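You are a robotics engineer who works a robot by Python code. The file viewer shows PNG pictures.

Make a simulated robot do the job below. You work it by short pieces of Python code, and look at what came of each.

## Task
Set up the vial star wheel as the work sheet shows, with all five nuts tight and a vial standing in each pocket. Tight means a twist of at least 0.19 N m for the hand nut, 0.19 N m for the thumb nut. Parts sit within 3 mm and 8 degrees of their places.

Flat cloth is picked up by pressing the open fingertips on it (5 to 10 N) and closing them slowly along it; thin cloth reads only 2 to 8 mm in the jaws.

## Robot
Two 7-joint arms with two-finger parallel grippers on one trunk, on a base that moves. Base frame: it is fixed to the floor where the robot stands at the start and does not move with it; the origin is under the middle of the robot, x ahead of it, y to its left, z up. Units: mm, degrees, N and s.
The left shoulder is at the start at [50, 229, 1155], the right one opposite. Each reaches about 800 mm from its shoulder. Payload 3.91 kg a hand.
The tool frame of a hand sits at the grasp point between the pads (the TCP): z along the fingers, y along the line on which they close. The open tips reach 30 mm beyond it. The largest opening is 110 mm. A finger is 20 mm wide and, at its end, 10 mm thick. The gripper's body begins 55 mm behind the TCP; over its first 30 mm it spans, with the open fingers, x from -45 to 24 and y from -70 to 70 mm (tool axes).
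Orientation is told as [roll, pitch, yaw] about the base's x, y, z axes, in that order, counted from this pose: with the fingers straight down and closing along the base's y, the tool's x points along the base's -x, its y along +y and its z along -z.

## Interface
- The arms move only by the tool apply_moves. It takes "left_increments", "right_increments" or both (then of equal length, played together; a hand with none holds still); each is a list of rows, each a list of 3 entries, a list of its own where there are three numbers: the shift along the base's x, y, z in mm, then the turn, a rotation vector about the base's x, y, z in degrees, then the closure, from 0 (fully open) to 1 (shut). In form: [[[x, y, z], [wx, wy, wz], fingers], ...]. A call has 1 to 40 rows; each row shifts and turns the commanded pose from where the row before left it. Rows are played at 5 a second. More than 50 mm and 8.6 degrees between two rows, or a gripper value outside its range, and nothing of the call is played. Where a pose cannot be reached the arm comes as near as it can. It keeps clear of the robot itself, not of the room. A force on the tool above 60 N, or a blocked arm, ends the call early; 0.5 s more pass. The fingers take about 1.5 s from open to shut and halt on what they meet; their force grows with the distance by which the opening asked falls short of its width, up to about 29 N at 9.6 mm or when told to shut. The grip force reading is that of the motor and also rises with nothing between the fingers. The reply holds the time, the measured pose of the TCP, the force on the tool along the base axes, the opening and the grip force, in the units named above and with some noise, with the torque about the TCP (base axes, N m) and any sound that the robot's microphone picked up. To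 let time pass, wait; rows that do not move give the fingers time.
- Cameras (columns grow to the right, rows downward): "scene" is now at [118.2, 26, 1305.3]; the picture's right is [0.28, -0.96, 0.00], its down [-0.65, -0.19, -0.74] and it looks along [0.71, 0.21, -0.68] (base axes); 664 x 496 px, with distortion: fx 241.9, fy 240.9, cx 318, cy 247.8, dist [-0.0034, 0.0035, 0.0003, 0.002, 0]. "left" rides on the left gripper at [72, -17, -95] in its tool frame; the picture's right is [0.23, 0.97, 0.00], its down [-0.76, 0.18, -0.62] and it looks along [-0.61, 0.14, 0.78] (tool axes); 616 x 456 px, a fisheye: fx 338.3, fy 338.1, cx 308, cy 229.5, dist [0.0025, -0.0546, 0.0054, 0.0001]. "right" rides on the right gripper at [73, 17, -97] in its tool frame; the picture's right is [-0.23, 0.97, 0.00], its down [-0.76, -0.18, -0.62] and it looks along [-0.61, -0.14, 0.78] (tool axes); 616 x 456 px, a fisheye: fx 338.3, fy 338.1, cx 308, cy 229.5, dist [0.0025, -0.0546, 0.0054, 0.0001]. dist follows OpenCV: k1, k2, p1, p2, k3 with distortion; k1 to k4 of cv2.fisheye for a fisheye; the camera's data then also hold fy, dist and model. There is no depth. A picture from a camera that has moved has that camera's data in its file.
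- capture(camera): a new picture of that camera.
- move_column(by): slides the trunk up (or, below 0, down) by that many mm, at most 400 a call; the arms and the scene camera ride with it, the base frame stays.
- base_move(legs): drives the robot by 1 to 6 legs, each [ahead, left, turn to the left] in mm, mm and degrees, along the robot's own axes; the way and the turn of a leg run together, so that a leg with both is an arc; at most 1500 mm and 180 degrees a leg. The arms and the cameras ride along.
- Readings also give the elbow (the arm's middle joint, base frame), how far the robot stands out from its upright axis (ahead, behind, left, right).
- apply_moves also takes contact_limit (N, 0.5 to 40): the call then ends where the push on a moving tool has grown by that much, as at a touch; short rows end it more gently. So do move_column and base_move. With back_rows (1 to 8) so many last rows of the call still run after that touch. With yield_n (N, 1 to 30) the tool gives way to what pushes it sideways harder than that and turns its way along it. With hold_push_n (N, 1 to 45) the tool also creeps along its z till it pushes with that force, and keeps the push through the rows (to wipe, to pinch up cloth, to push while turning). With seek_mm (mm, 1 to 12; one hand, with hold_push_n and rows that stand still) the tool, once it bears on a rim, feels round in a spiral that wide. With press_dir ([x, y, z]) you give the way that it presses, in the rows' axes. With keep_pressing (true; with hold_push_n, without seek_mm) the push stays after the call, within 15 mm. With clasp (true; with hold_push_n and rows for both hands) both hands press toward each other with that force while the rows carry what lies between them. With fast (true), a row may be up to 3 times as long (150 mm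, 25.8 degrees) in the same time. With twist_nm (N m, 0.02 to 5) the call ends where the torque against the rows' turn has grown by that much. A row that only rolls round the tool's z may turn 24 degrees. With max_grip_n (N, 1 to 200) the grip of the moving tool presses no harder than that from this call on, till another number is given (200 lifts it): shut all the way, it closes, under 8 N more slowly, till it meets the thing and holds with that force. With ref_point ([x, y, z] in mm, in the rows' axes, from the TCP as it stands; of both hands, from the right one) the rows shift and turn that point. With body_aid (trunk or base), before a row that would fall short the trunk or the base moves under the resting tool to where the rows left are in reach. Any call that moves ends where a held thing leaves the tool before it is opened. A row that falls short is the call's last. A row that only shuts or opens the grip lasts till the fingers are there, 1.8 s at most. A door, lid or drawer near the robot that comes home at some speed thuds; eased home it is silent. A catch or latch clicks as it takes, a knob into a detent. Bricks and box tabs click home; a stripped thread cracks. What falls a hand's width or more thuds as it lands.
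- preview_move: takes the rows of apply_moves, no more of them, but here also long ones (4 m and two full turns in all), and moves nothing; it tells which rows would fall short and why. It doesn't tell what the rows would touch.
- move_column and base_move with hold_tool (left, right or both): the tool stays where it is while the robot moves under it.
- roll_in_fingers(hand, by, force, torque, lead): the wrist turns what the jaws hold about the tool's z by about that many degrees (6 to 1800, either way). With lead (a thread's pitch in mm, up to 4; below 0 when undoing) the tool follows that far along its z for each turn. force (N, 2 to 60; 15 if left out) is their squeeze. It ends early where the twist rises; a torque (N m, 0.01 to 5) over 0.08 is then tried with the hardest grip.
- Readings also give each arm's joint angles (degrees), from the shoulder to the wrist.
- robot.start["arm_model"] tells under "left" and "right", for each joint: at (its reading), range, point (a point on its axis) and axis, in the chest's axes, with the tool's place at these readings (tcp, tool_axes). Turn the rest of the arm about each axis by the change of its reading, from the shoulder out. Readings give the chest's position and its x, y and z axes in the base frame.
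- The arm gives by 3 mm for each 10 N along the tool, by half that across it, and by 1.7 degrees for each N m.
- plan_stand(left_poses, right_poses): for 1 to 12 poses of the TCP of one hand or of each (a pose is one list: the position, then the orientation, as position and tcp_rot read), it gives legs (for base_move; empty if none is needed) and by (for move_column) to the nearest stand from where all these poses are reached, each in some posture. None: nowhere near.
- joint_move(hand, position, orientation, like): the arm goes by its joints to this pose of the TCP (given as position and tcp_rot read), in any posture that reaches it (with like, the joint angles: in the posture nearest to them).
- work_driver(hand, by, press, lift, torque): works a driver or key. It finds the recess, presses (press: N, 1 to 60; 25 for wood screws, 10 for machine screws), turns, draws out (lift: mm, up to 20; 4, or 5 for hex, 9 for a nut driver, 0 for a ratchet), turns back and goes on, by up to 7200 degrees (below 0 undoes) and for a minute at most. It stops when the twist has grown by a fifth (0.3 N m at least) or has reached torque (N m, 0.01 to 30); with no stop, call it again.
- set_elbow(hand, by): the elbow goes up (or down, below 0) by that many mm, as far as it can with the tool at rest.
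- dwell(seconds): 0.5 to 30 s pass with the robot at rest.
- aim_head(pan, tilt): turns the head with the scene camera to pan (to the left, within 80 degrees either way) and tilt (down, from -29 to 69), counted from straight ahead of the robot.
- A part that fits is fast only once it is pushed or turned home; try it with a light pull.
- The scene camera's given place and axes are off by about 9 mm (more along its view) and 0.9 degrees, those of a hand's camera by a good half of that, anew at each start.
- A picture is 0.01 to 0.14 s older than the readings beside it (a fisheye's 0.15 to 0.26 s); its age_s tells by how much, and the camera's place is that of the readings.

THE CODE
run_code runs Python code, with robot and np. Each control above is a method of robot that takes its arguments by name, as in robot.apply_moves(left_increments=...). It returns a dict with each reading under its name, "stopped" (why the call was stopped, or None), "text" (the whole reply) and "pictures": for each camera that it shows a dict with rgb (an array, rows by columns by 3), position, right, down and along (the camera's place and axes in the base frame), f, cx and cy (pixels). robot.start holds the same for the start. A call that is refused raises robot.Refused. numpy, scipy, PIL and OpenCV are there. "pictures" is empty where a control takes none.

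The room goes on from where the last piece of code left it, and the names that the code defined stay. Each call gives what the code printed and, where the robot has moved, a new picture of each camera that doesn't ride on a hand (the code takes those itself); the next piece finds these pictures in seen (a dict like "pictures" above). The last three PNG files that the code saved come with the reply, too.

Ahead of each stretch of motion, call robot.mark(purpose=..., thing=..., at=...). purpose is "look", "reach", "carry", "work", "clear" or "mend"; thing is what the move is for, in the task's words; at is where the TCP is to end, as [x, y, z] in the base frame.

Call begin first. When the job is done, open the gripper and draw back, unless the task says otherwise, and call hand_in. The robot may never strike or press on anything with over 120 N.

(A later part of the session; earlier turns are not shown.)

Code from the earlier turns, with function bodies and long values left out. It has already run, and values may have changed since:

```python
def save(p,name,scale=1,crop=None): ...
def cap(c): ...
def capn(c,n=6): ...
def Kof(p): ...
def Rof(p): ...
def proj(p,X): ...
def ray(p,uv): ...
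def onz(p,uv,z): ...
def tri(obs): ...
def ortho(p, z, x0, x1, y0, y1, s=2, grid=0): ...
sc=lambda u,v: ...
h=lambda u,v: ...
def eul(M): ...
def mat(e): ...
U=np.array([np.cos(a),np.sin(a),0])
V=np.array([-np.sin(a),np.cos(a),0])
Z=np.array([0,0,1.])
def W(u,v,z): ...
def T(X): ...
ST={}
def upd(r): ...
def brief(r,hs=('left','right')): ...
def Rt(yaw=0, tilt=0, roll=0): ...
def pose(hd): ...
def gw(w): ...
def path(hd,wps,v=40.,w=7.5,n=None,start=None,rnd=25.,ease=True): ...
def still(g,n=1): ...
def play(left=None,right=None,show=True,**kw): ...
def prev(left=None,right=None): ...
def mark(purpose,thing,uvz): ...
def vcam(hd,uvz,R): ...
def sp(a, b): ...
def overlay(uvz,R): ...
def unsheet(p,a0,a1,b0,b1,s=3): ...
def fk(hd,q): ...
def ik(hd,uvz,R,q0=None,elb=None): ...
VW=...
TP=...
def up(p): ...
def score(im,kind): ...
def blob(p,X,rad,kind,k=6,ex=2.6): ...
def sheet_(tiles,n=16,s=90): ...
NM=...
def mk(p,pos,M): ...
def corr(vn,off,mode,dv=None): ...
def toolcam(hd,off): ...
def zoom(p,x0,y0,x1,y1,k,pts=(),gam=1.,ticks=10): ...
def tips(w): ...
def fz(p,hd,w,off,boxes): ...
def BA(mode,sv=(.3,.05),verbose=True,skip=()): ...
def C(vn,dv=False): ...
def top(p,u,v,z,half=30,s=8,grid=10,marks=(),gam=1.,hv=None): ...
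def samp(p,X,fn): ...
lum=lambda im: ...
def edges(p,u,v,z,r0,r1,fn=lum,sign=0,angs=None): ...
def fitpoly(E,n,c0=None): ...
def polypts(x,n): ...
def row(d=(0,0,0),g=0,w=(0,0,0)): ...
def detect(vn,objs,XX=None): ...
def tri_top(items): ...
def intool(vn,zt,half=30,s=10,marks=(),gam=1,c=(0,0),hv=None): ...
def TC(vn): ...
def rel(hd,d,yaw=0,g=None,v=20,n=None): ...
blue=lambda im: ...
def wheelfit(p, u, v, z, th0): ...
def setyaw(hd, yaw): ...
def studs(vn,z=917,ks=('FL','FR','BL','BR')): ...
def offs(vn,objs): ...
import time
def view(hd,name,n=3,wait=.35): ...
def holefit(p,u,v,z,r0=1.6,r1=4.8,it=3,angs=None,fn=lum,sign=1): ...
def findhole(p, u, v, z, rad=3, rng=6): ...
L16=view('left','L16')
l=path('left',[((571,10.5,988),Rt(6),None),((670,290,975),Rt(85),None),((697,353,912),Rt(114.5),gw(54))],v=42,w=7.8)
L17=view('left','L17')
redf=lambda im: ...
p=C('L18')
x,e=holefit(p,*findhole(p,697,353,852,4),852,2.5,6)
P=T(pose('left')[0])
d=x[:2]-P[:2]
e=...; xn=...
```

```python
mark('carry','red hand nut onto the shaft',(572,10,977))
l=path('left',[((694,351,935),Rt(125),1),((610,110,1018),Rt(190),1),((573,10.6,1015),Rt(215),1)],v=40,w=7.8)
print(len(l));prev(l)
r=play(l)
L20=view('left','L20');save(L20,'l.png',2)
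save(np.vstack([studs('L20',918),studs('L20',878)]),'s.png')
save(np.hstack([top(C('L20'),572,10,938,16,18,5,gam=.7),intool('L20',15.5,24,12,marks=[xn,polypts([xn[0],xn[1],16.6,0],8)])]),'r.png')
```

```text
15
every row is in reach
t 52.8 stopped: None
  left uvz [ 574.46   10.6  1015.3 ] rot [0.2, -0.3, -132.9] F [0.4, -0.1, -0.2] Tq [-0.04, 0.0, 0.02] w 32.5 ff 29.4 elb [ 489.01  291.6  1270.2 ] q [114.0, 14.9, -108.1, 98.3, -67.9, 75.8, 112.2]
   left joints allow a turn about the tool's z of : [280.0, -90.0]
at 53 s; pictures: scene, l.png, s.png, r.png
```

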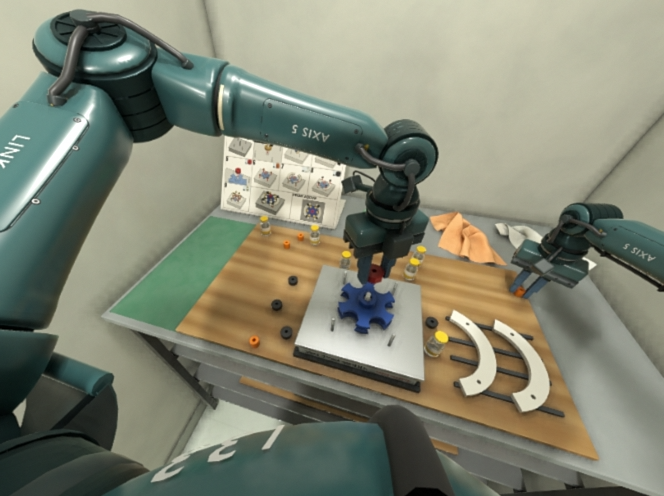

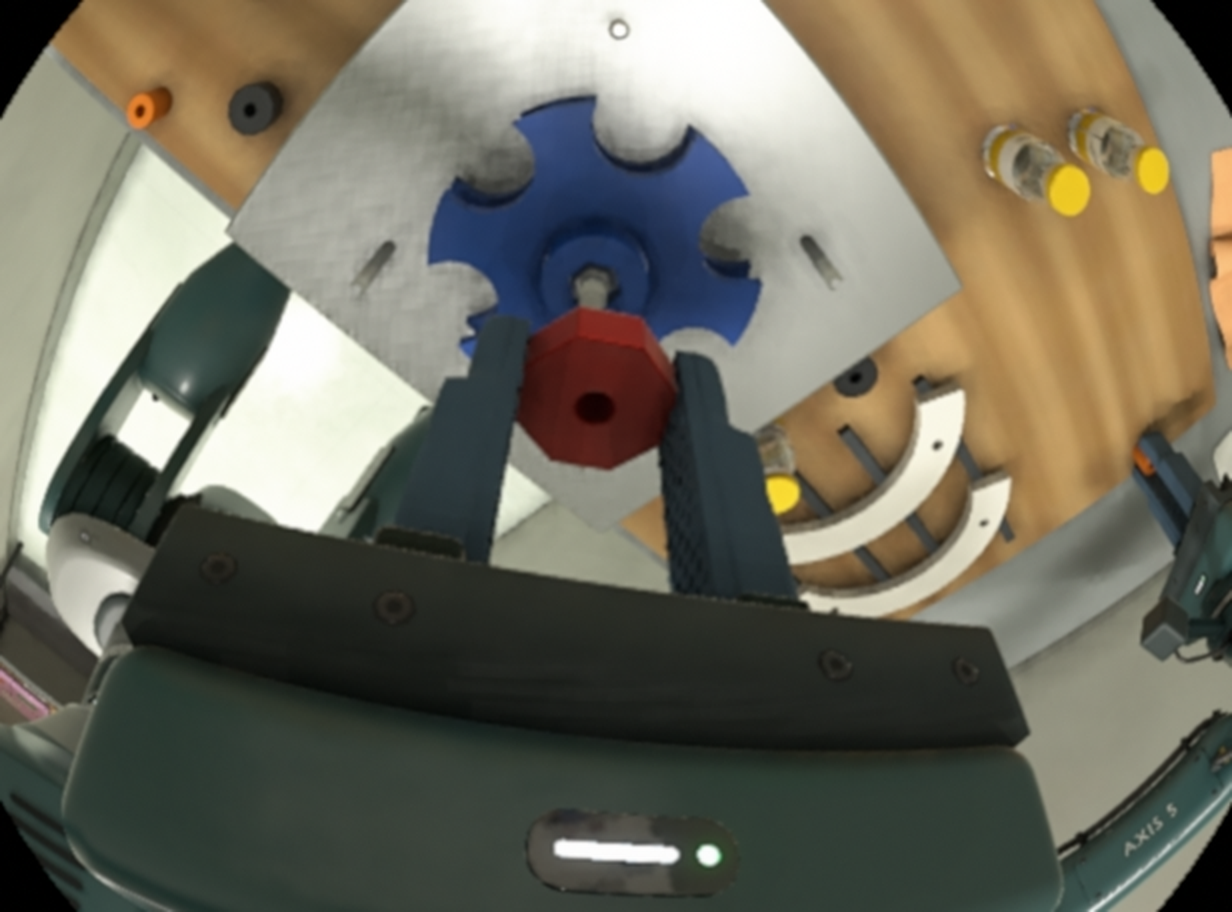

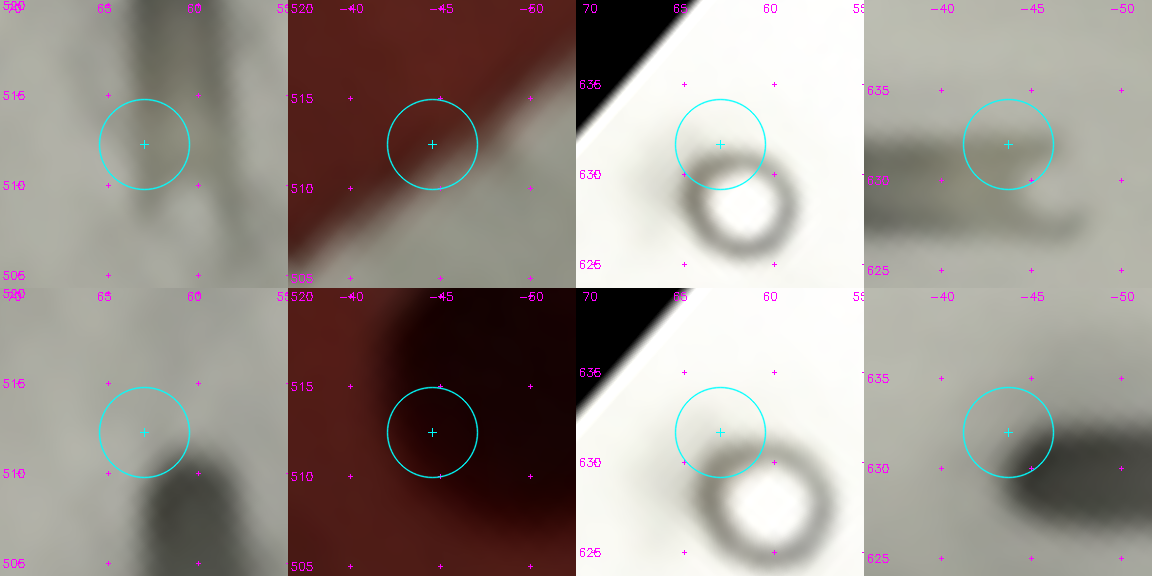

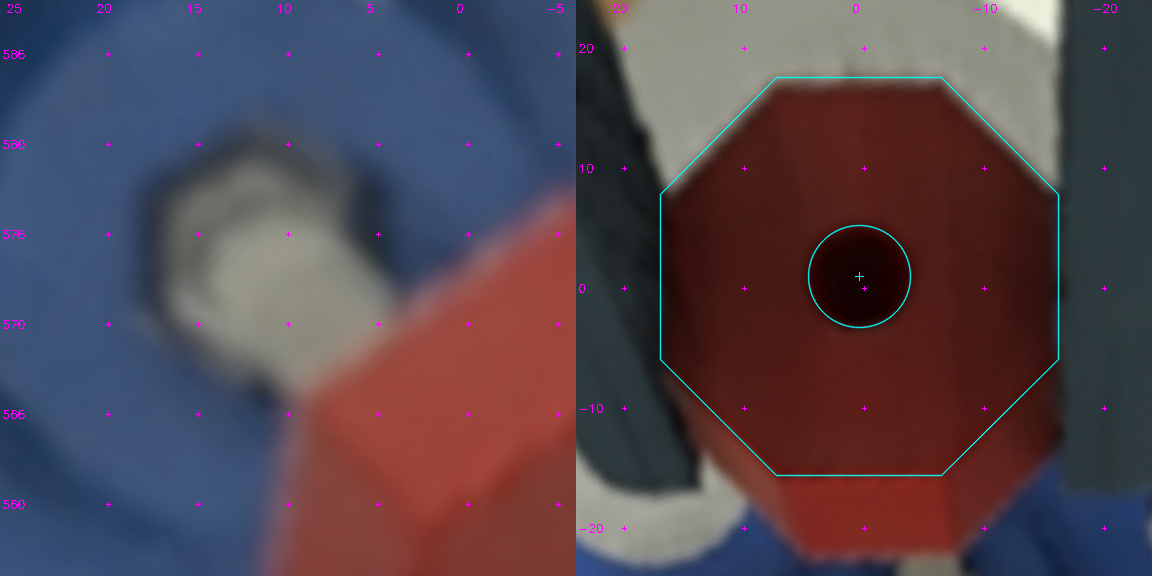

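```python
r=upd(robot.dwell(seconds=.5));brief(r,['left'])
L21=view('left','L21',wait=0);print(np.abs(L21['rgb'].astype(float)-L20['rgb']).mean())
P,R=pose('left');print(R.T@(L21['position']-P),eul(Rof(L21)@NM['left'][1].T))
save(np.vstack([studs('L21',918),studs('L21',878)]),'s.png')
offs('L21',['tn1','sp1','v4','v5','tn4'])
```

```text
t 53.3 stopped: None
  left uvz [ 574.42   10.91 1015.2 ] rot [0.2, -0.3, -133.0] F [0.1, 0.0, -0.2] Tq [0.01, 0.0, -0.01] w 32.5 ff 28.9 elb [ 493.4   292.51 1268.5 ] q [114.0, 15.0, -108.1, 98.3, -67.9, 75.9, 112.1]
   left_mean force : [-0.07, -0.04, -0.31]
   right_mean force : [-0.13, -0.15, 0.0]
4.8918093054606215
[ 71.63 -16.61 -95.43] [   0.21   -0.44 -132.97]
L21 tn1 [-2.54  0.38]
L21 sp1 [-2.25  0.73]
L21 v4 [-3.4 -0.6]
L21 v5 [-1.4  -0.43]
L21 tn4 [-2.22 -2.05]
at 53 s; pictures: scene, s.png
```

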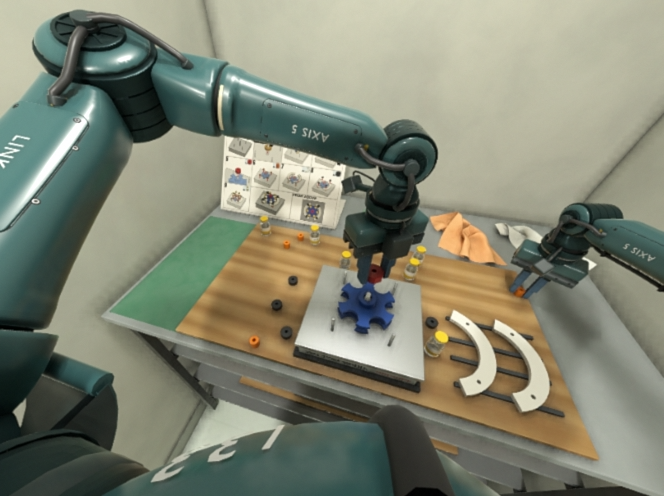

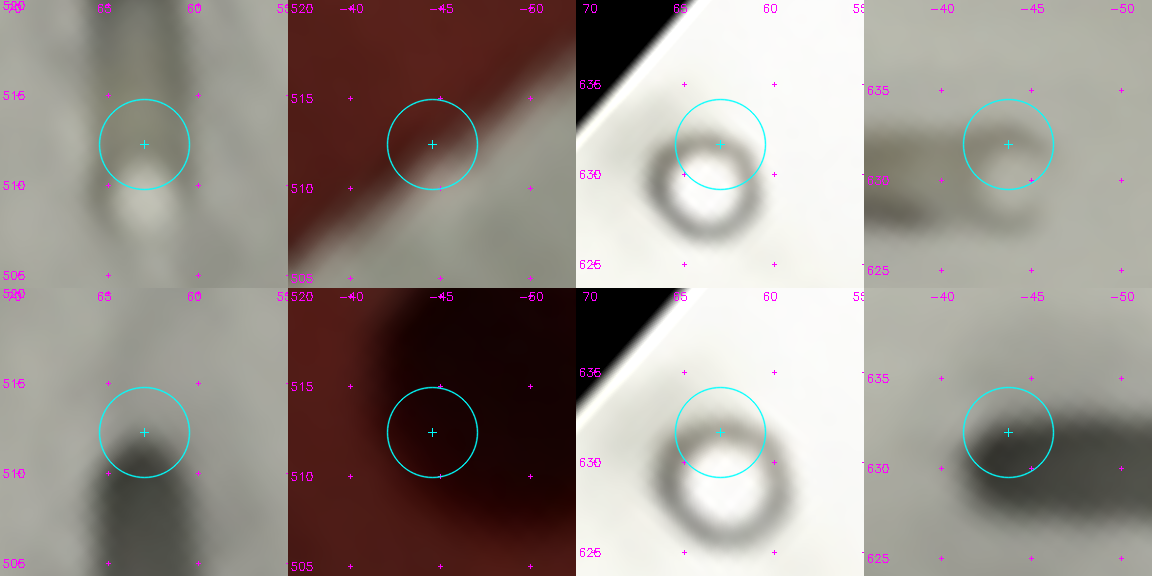

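```python
def settle():
    return upd(robot.dwell(seconds=.5))
def view(hd,name,n=3,wait=False):
    if wait: settle()
    p=capn(hd,n);VW[name]=(hd,p)
    if hd!='scene': TP[name]=pose(hd);p['width']=ST[hd+'_width']
    return p
def hold2(rows,n=2): return rows+still(rows[-1][2],n)
FC=np.array([572.3,9.9]);fy=np.radians(.35);Rf=np.array([[np.cos(fy),-np.sin(fy)],[np.sin(fy),np.cos(fy)]])
STUD={k:tuple(FC+Rf@np.array(d)) for k,d in dict(FL=(-59.8,53.7),FR=(-59.8,-53.7),BL=(59.8,53.7),BR=(59.8,-53.7)).items()}
from scipy.ndimage import gaussian_filter1d
def bearing(p,c,zs,r=3.,rng=4.):
    cam=T(p['position']);d=np.array(c)-cam[:2];dist=np.linalg.norm(d);d/=dist;n=np.array([-d[1],d[0]]);s=np.arange(-rng-r-2,rng+r+2,.05)
    X=(c[0]+s*n[0])[None,:,None]*U+(c[1]+s*n[1])[None,:,None]*V+np.array(zs)[:,None,None]*Z
    I=samp(p,X,lum).mean(0);g=gaussian_filter1d(np.log(I+10),4,order=1);k=int(round(r/.05))
    sc_=np.minimum(-g[:-2*k],g[2*k:]*1.0)*0+(-g[:-2*k]+g[2*k:]);i=sc_.argmax()
    a=i-10+np.argmin(g[max(i-10,0):i+11]);b=i+2*k-10+np.argmax(g[i+2*k-10:i+2*k+11])
    return n,(s[a]+s[b])/2,s[b]-s[a],min(-g[a],g[b])*20,dist
def fixfit(vn,ks=('FL','FR','BL','BR'),zs=np.arange(881,889.)):
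    p=C(vn);A=[];b=[]
    for k in ks:
        n,o,w,q,dist=bearing(p,STUD[k],zs,2.9);print('  ',k,n,round(o,2),'w',round(w,1),'q',round(q,2),'d',round(dist))
        if q>.08 and dist>15: A.append(n);b.append(o)
    d=np.linalg.lstsq(np.array(A),np.array(b),rcond=None)[0];print('  shift',d,'res',np.array(A)@d-b);return d
def held(vn,f,l,zt):
    P,R=TP[vn];return T(P+R@np.array([-f,l,zt]))
d=fixfit('L21',('FL','BR'));nut=held('L21',.8,.38,38.5);print(FC+d,nut)
c=FC+d-nut[:2]-(T(pose('left')[0])[:2]+np.array([-.44,-.77])-nut[:2])
P=T(pose('left')[0]);print(c)
r=play(left=hold2(path('left',[((P[0]+c[0],P[1]+c[1],995),Rt(215),1),((P[0]+c[0],P[1]+c[1],979.5),None,1)],v=12,rnd=4)))
L22=view('left','L22');d=fixfit('L22',('FL','BR'));print(FC+d,held('L22',.8,.38,38.5))
save(np.vstack([studs('L22',918),studs('L22',878)]),'s.png');save(L22,'l.png',2)
```

```text
FL [ 0.05 -1.  ] 0.28 w 4.9 q 0.27 d 120
   BR [1.   0.01] -2.47 w 5.0 q 0.4 d 113
  shift [-2.47 -0.4 ] res [-0. -0.]
[569.83   9.5 ] [573.9    9.91 976.71]
[-4.15 -0.64]
t 54.8 stopped: None
  left uvz [570.69  10.17 979.6 ] rot [-0.2, 0.4, -132.9] F [0.3, -0.5, 0.4] Tq [-0.01, -0.01, 0.01] w 32.5 ff 29.0 elb [ 496.88  287.27 1255.3 ] q [111.2, 13.9, -110.8, 99.8, -71.6, 72.5, 114.4]
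   left_mean force : [-0.15, -0.06, -0.21]
   right_mean force : [0.23, 0.05, -0.01]
   left joints allow a turn about the tool's z of : [290.0, -90.0]
   FL [ 0.03 -1.  ] -0.15 w 4.9 q 0.42 d 115
   BR [1.   0.05] -1.92 w 5.2 q 0.45 d 111
  shift [-1.93  0.08] res [-0. -0.]
[570.37   9.98] [570.39   9.66 941.09]
at 55 s; pictures: scene, s.png, l.png
```

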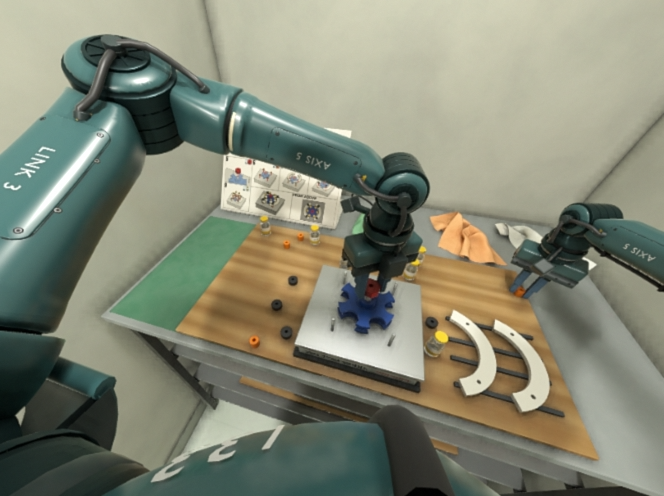

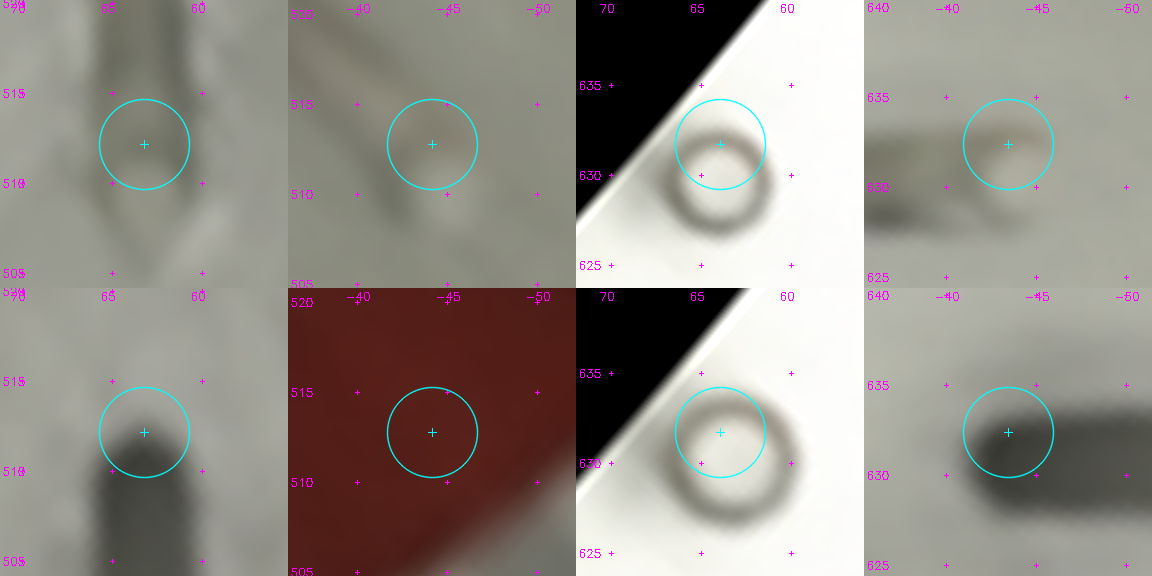

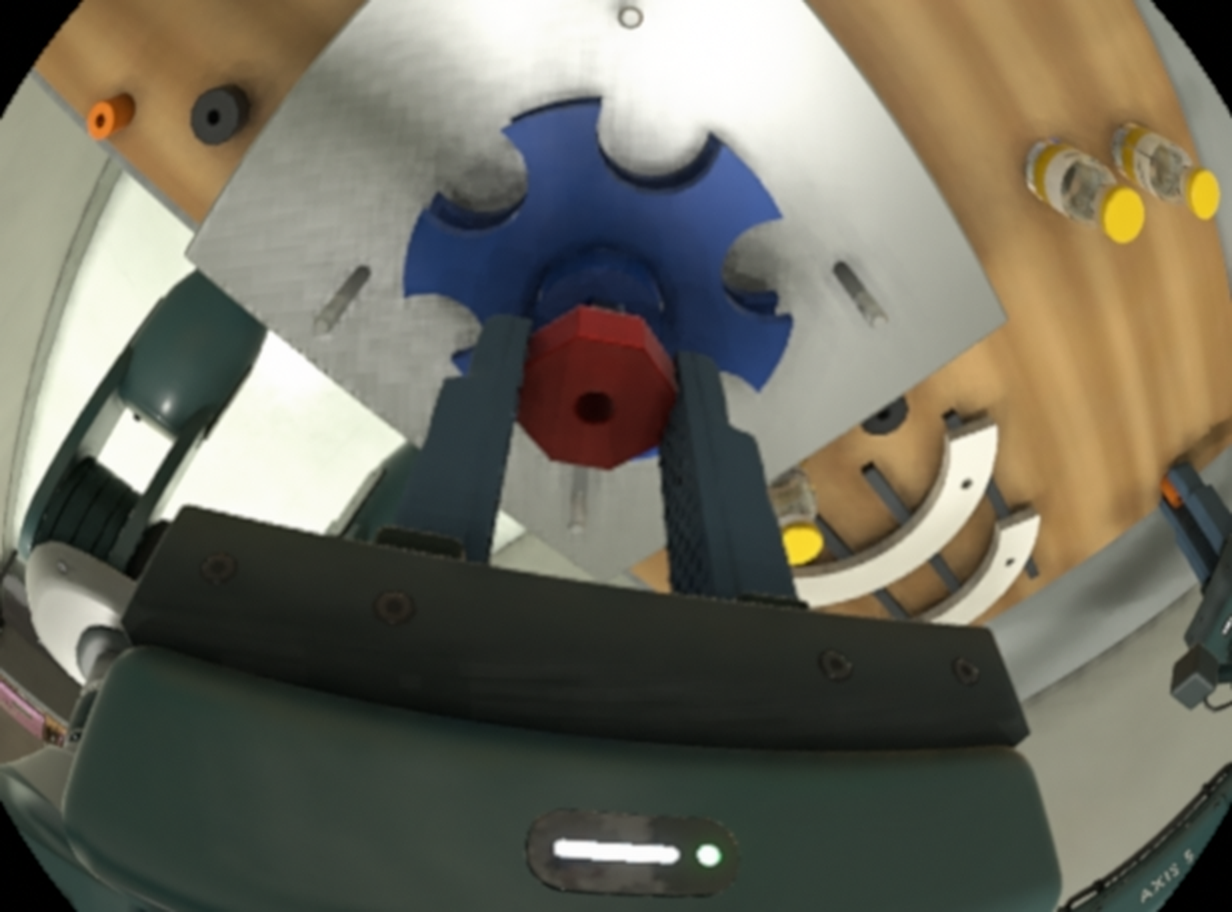

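```python
mark('work','red hand nut',(571,10,963))
r=play(left=[row((0,.3,-1.5),1)]+[row((0,0,-1.5),1)]*9,contact_limit=4)
print(r['text'])
```

```text
t 57.4 stopped: stopped in row 10 (left hand): the force on the tool changed by as much as was asked; the commanded pose now lies on the row's line, as far along as the tool got
  left uvz [569.53   8.58 968.5 ] rot [-0.1, 0.3, -132.9] F [0.5, -0.4, 0.0] Tq [-0.02, 0.01, 0.0] w 32.5 ff 29.4 elb [ 498.6  286.7 1250.4] q [110.1, 13.7, -111.5, 99.9, -72.8, 71.4, 114.8]
   left joints allow a turn about the tool's z of : [290.0, -60.0]
   stopped in row 10 (left hand) : the force on the tool changed by as much as was asked; the commanded pose now lies on the row's line, as far along as the tool got
clock: 57.4
left_position: [555.3, 126.8, 968.5]
left_tcp_rot: [-0.1, 0.3, -132.9]
left_force: [0.5, -0.4, 0.0]
left_ft_torque: [-0.02, 0.01, 0.0]
left_width: 32.5
left_finger_force: 29.4
left_joint angles: [110.1, 13.7, -111.5, 99.9, -72.8, 71.4, 114.8]
left_elbow: [428.1, 384.1, 1250.4]
right_position: [817.6, -180.3, 865.6]
right_tcp_rot: [0.1, 0.1, -12.9]
right_force: [0.6, -0.2, -0.7]
right_ft_torque: [-0.03, -0.03, -0.03]
right_width: 17.1
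right_finger_force: 29.4
right_joint angles: [81.0, 35.5, -91.7, 47.8, -90.8, 79.8, -142.7]
right_elbow: [541.7, -285.6, 1109.1]
left joints allow a turn about the tool's z of: [290.0, -60.0]
trunk travel left (down, up): [-371.0, 132.0]
robot x, y, heading: [160.5, 37.0, 11.8]
stands out: [651.0, 295.0, 344.0, 450.0]
chest position: [155.4, 36.5, 1151.3]
chest axes: [[0.9786, 0.2057, 0.0], [-0.2057, 0.9786, 0.0], [0.0, 0.0, 1.0]]
head pan, tilt: [16.3, 42.5]
stopped in row 10 (left hand): the force on the tool changed by as much as was asked; the commanded pose now lies on the row's line, as far along as the tool got
at 57 s; pictures: scene
```

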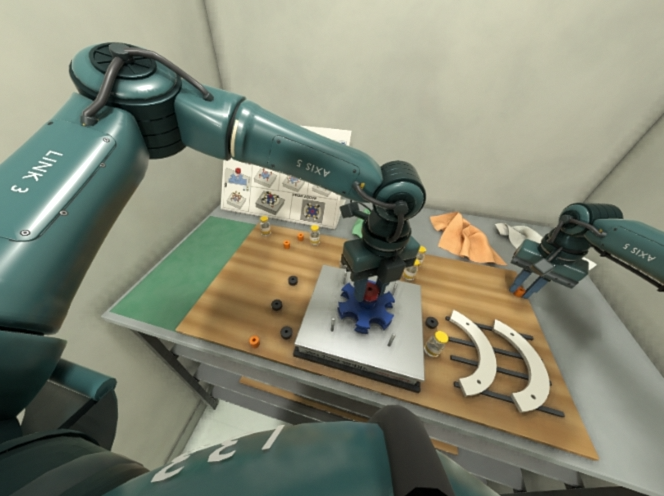

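```python
def spin(hd,deg,step=18,g=1.):
    n=int(np.ceil(abs(deg)/step))+1;w=np.ones(n);w[0]=w[-1]=.5;w=w/w.sum()*deg
    z=pose(hd)[1][:,2]
    return [[[0,0,0],(z*a).tolist(),g] for a in w]
P,R=pose('left');ref=(R@np.array([-.6,.2,0])).tolist()
rows=hold2(spin('left',275))
try:
    r=play(left=rows,hold_push_n=4,twist_nm=.25,ref_point=ref)
except robot.Refused as e:
    print('refused',e)
```

```text
t 61.3 stopped: None
  left uvz [570.96  10.01 968.4 ] rot [-0.1, -0.6, -47.5] F [2.4, -1.1, 4.6] Tq [-0.24, -0.05, 0.05] w 32.5 ff 29.1 elb [ 510.34  306.8  1177.6 ] q [95.3, 17.6, -94.9, 100.3, -85.8, 85.3, -157.1]
   left_mean force : [2.34, 0.5, 4.72]
   right_mean force : [-0.03, -0.29, 0.01]
   left joints allow a turn about the tool's z of : [10.0, -330.0]
at 61 s; pictures: scene
```

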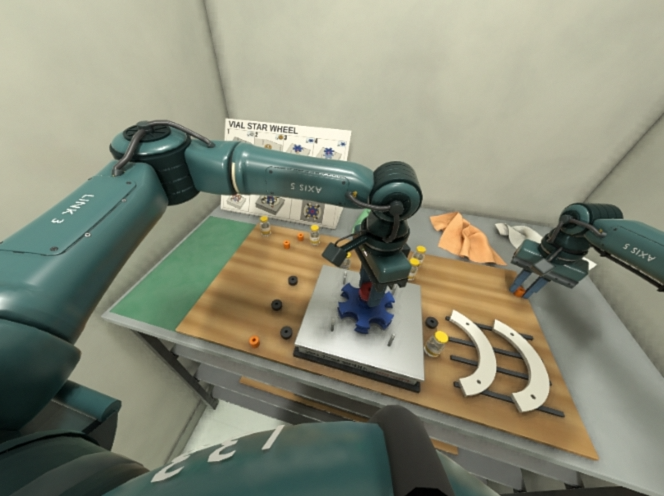

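```python
L23=view('left','L23');save(L23,'l.png',2)
r=play(left=[[[.4,0,.5],[-.1,.45,0],1.]],ref_point=[0,0,-25])
r=upd(robot.roll_in_fingers(hand='left',by=1800,force=15,torque=.3,lead=1.25));brief(r,['left'])
```

```text
t 61.6 stopped: None
  left uvz [570.96  10.01 968.4 ] rot [-0.1, -0.6, -47.5] F [1.0, 1.3, 3.0] Tq [-0.29, -0.1, 0.02] w 32.5 ff 28.8 elb [ 512.17  304.36 1179.2 ] q [95.3, 17.5, -94.9, 100.3, -85.8, 85.4, -157.1]
   left joints allow a turn about the tool's z of : [10.0, -330.0]
t 120.5 stopped: None
  left uvz [571.38  10.53 965.8 ] rot [-0.2, -0.2, -37.9] F [0.7, 0.0, -0.4] Tq [0.02, 0.0, 0.01] w 50.8 ff 0.1 elb [ 510.97  304.01 1140.2 ] q [87.7, 17.4, -86.7, 99.9, -91.6, 92.8, -147.5]
   left_mean force : [0.0, -0.19, -0.09]
   right_mean force : [0.03, -0.19, -0.11]
   fingers rolled : 890.0
   strokes : 6
at 121 s; pictures: scene, l.png
```

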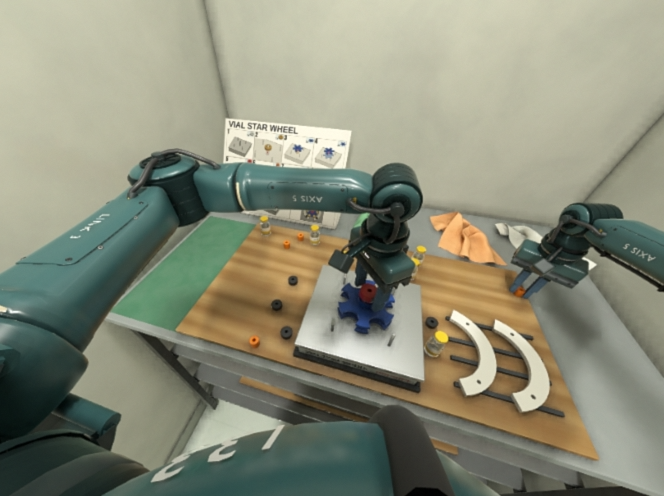

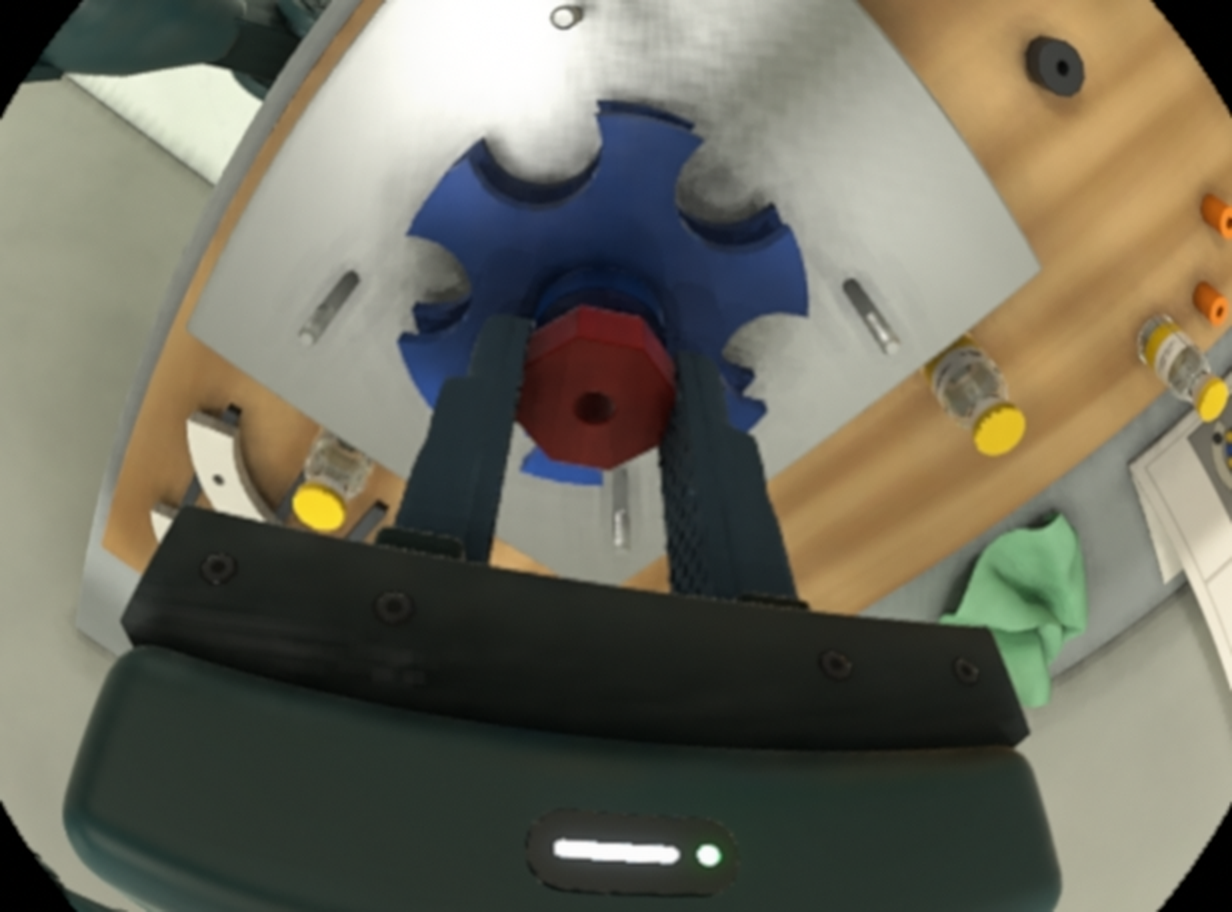

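```python
print(r['text'])
L24=view('left','L24');save(L24,'l.png',2)
d=fixfit('L24',('FR','BL'));p=C('L24')
for z in(946,947,948,949,950,951,952,953):
    x,e=holefit(p,*findhole(p,572,10,z,4),z,2.5,6);print(z,x[:2]-(FC+d),x[2],e)
d=fixfit('L23',('FR','BL'));p=C('L23')
for z in(950,951,952,953,954):
    x,e=holefit(p,*findhole(p,572,10,z,4),z,2.5,6);print(z,x[:2]-(FC+d),x[2],e)
```

```text
clock: 120.5
left_position: [556.7, 129.1, 965.8]
left_tcp_rot: [-0.2, -0.2, -37.9]
left_force: [0.7, 0.0, -0.4]
left_mean force: [0.0, -0.19, -0.09]
left_ft_torque: [0.02, 0.0, 0.01]
left_width: 50.8
left_finger_force: 0.1
left_joint angles: [87.7, 17.4, -86.7, 99.9, -91.6, 92.8, -147.5]
left_elbow: [436.6, 403.6, 1140.2]
right_position: [817.6, -180.4, 865.6]
right_tcp_rot: [0.1, 0.1, -12.9]
right_force: [0.2, -0.3, 0.2]
right_mean force: [0.03, -0.19, -0.11]
right_ft_torque: [0.02, 0.0, 0.03]
right_width: 17.1
right_finger_force: 29.0
right_joint angles: [81.0, 35.5, -91.7, 47.8, -90.8, 79.8, -142.7]
right_elbow: [539.0, -283.3, 1111.0]
trunk travel left (down, up): [-371.0, 132.0]
robot x, y, heading: [160.5, 37.0, 11.8]
stands out: [651.0, 295.0, 355.0, 450.0]
chest position: [155.4, 36.5, 1151.4]
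chest axes: [[0.9786, 0.2057, 0.0], [-0.2057, 0.9786, 0.0], [0.0, 0.0, 1.0]]
head pan, tilt: [16.3, 42.5]
fingers rolled: 890.0
strokes: 6
   FR [1.   0.04] 0.33 w 5.2 q 0.5 d 107
   BL [-0.01  1.  ] -0.45 w 5.2 q 0.33 d 123
  shift [ 0.34 -0.45] res [ 0. -0.]
946 [ 1.84 -1.66] 4.405025940642031 0.1
947 [ 1.32 -1.22] 4.372379028549967 0.08
948 [ 0.79 -0.78] 4.3355739965206 0.08
949 [ 0.26 -0.34] 4.297767814498717 0.1
950 [-0.26  0.1 ] 4.262940346653366 0.08
951 [-0.79  0.54] 4.229657216917054 0.08
952 [-1.31  0.98] 4.190569743017843 0.09
953 [-1.84  1.42] 4.157961998509472 0.09
   FR [ 1.   -0.04] -0.35 w 5.1 q 0.44 d 117
   BL [0.07 1.  ] -0.77 w 5.2 q 0.4 d 115
  shift [-0.38 -0.75] res [-0. -0.]
950 [ 1.08 -1.76] 4.355052538456808 0.13
951 [ 0.62 -1.23] 4.3150379339154235 0.12
952 [ 0.17 -0.69] 4.286094605201937 0.11
953 [-0.28 -0.17] 4.245676626913609 0.11
954 [-0.74  0.36] 4.2066639219010185 0.12
at 121 s; pictures: l.png
```

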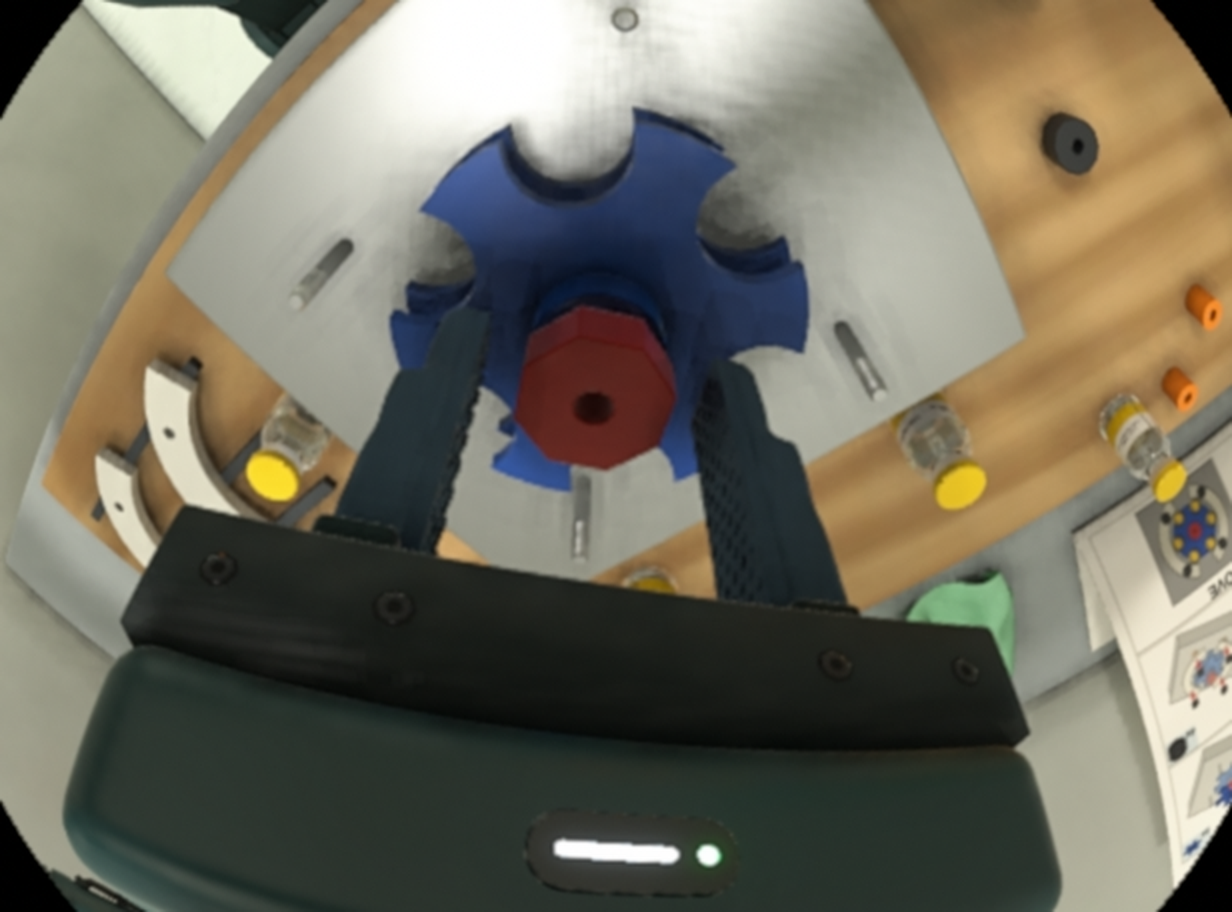

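```python
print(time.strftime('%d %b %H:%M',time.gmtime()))
r=upd(robot.roll_in_fingers(hand='left',by=1080,force=20,torque=.3,lead=1.25));brief(r,['left']);print(r['text'][-400:])
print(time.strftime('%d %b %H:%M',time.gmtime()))
```

```text
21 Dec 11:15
t 153.4 stopped: the twist at the wrist rose to the torque asked for
  left uvz [570.31  10.35 963.7 ] rot [0.4, -0.4, 37.8] F [-1.0, 0.5, 0.5] Tq [-0.01, 0.02, 0.03] w 50.8 ff 0.1 elb [ 509.83  303.43 1135.3 ] q [86.3, 17.0, -85.3, 99.8, -93.3, 94.5, -71.6]
   left_mean force : [-0.08, 0.01, -0.17]
   right_mean force : [-0.03, -0.19, 0.06]
   fingers rolled : 317.0
   strokes : 4
ght_elbow: [539.0, -283.3, 1111.0]
trunk travel left (down, up): [-371.0, 132.0]
robot x, y, heading: [160.5, 37.0, 11.8]
stands out: [651.0, 295.0, 353.0, 450.0]
chest position: [155.4, 36.5, 1151.4]
chest axes: [[0.9786, 0.2057, 0.0], [-0.2057, 0.9786, 0.0], [0.0, 0.0, 1.0]]
head pan, tilt: [16.3, 42.5]
fingers rolled: 317.0
strokes: 4
stopped: the twist at the wrist rose to the torque asked for
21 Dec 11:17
at 153 s; pictures: scene
```

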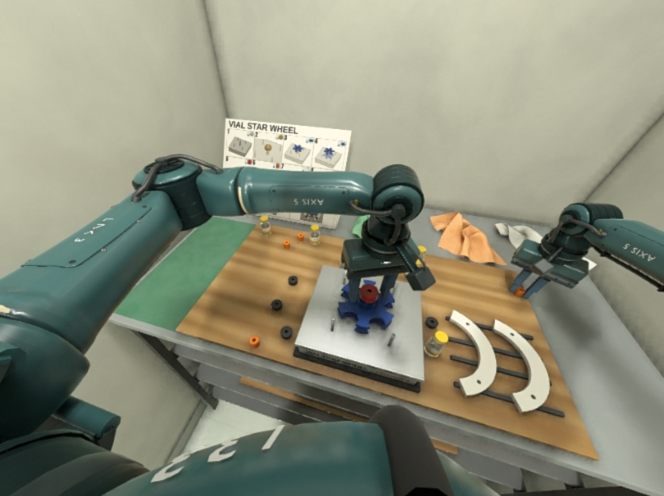

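```python
L25=view('left','L25');save(L25,'l.png',2)
d=fixfit('L25',('FL','BR'));p=C('L25')
for z in(946,947,948,949,950):
    x,e=holefit(p,*findhole(p,572,10,z,4),z,2.5,6);print(z,x[:2]-(FC+d),x[2],e)
R12=view('right','R12');q=TC('R12');zt=ST['right_position'][2]-847
xs,e=holefit(q,*findhole(q,0,0,-zt),-zt);print('sp4 in tool',xs,e,zt)
save(intool('R12',zt,20,12,marks=[xs,(xs[0],xs[1],9)]),'r.png')
```

```text
FL [-1.    0.08] 1.53 w 5.1 q 0.46 d 102
   BR [0.04 1.  ] 1.28 w 5.5 q 0.25 d 128
  shift [-1.43  1.33] res [ 0. -0.]
946 [1.03 0.9 ] 4.268225333107995 0.13
947 [0.47 0.49] 4.240238695256343 0.14
948 [-0.08  0.07] 4.198884966264896 0.15
949 [-0.62 -0.34] 4.1644903895013385 0.14
950 [-1.18 -0.75] 4.134399834273157 0.13
sp4 in tool [-0.37 -0.3   3.44] 0.06 18.600000000000023
at 153 s; pictures: l.png, r.png
```

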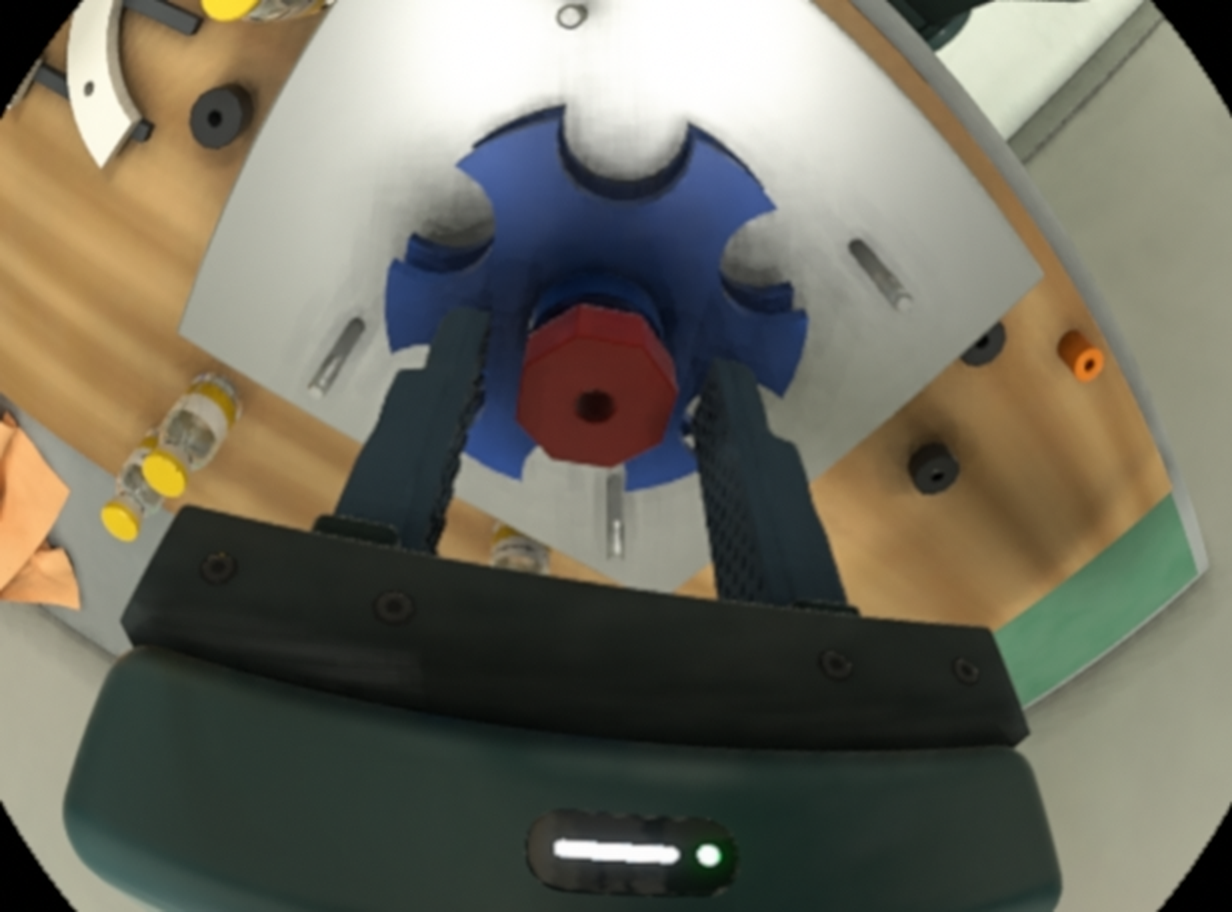

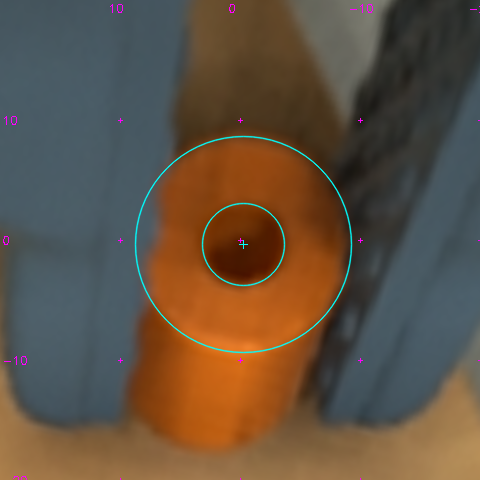

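```python
mark('carry','spacer onto the back right stud',(*STUD['BR'],915))
l=path('left',[((570,11,1003),None,None),((490,170,985),Rt(-12),gw(42)),((463.7,210.4,900),Rt(-25),gw(40))],v=40)
rr=still(1,1)+path('right',[((758,-340,945),None,1),((670,-130,995),Rt(-28),1),((632.7,-43.3,985),Rt(-30),1)],v=38)
print(len(l),len(rr));prev(l,rr)
n=max(len(l),len(rr));r=play(hold2(l,n+2-len(l)),hold2(rr,n+2-len(rr)))
L26=view('left','L26');R13=view('right','R13');save(R13,'r.png',2);save(L26,'l.png',2)
p=C('L26');x1,e=holefit(p,*findhole(p,463.7,210.4,847),847);print('sp1',x1,e)
save(np.vstack([studs('R13',918),studs('R13',878)]),'s.png')
d=fixfit('R13',('BR','BL'))
```

```text
10 14
every row is in reach
t 156.8 stopped: None
  left uvz [466.13 210.38 900.8 ] rot [-0.2, -0.2, -13.2] F [-0.2, -0.5, 0.9] Tq [0.02, 0.02, 0.01] w 39.9 ff 0.1 elb [ 371.64  493.11 1109.7 ] q [75.5, 61.9, -88.2, 136.7, -102.7, 87.3, -130.0]
  right uvz [631.81 -44.23 985.6 ] rot [0.4, -0.1, -18.0] F [-0.4, -0.3, -0.4] Tq [-0.02, -0.01, 0.01] w 17.1 ff 29.1 elb [ 505.26 -318.31 1167.2 ] q [93.2, 20.6, -89.4, 89.6, -87.0, 91.5, -81.1]
   left_mean force : [0.19, 0.48, -0.09]
   right_mean force : [-0.61, 0.59, 0.56]
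   left joints allow a turn about the tool's z of : [40.0, -300.0]
   right joints allow a turn about the tool's z of : [250.0, -90.0]
sp1 [465.19 209.26   3.42] 0.08
   BR [0.69 0.73] -1.55 w 5.6 q 0.25 d 77
   BL [-0.71  0.71] 0.05 w 5.4 q 0.58 d 78
  shift [-1.13 -1.06] res [ 0. -0.]
at 157 s; pictures: scene, r.png, l.png, s.png
```

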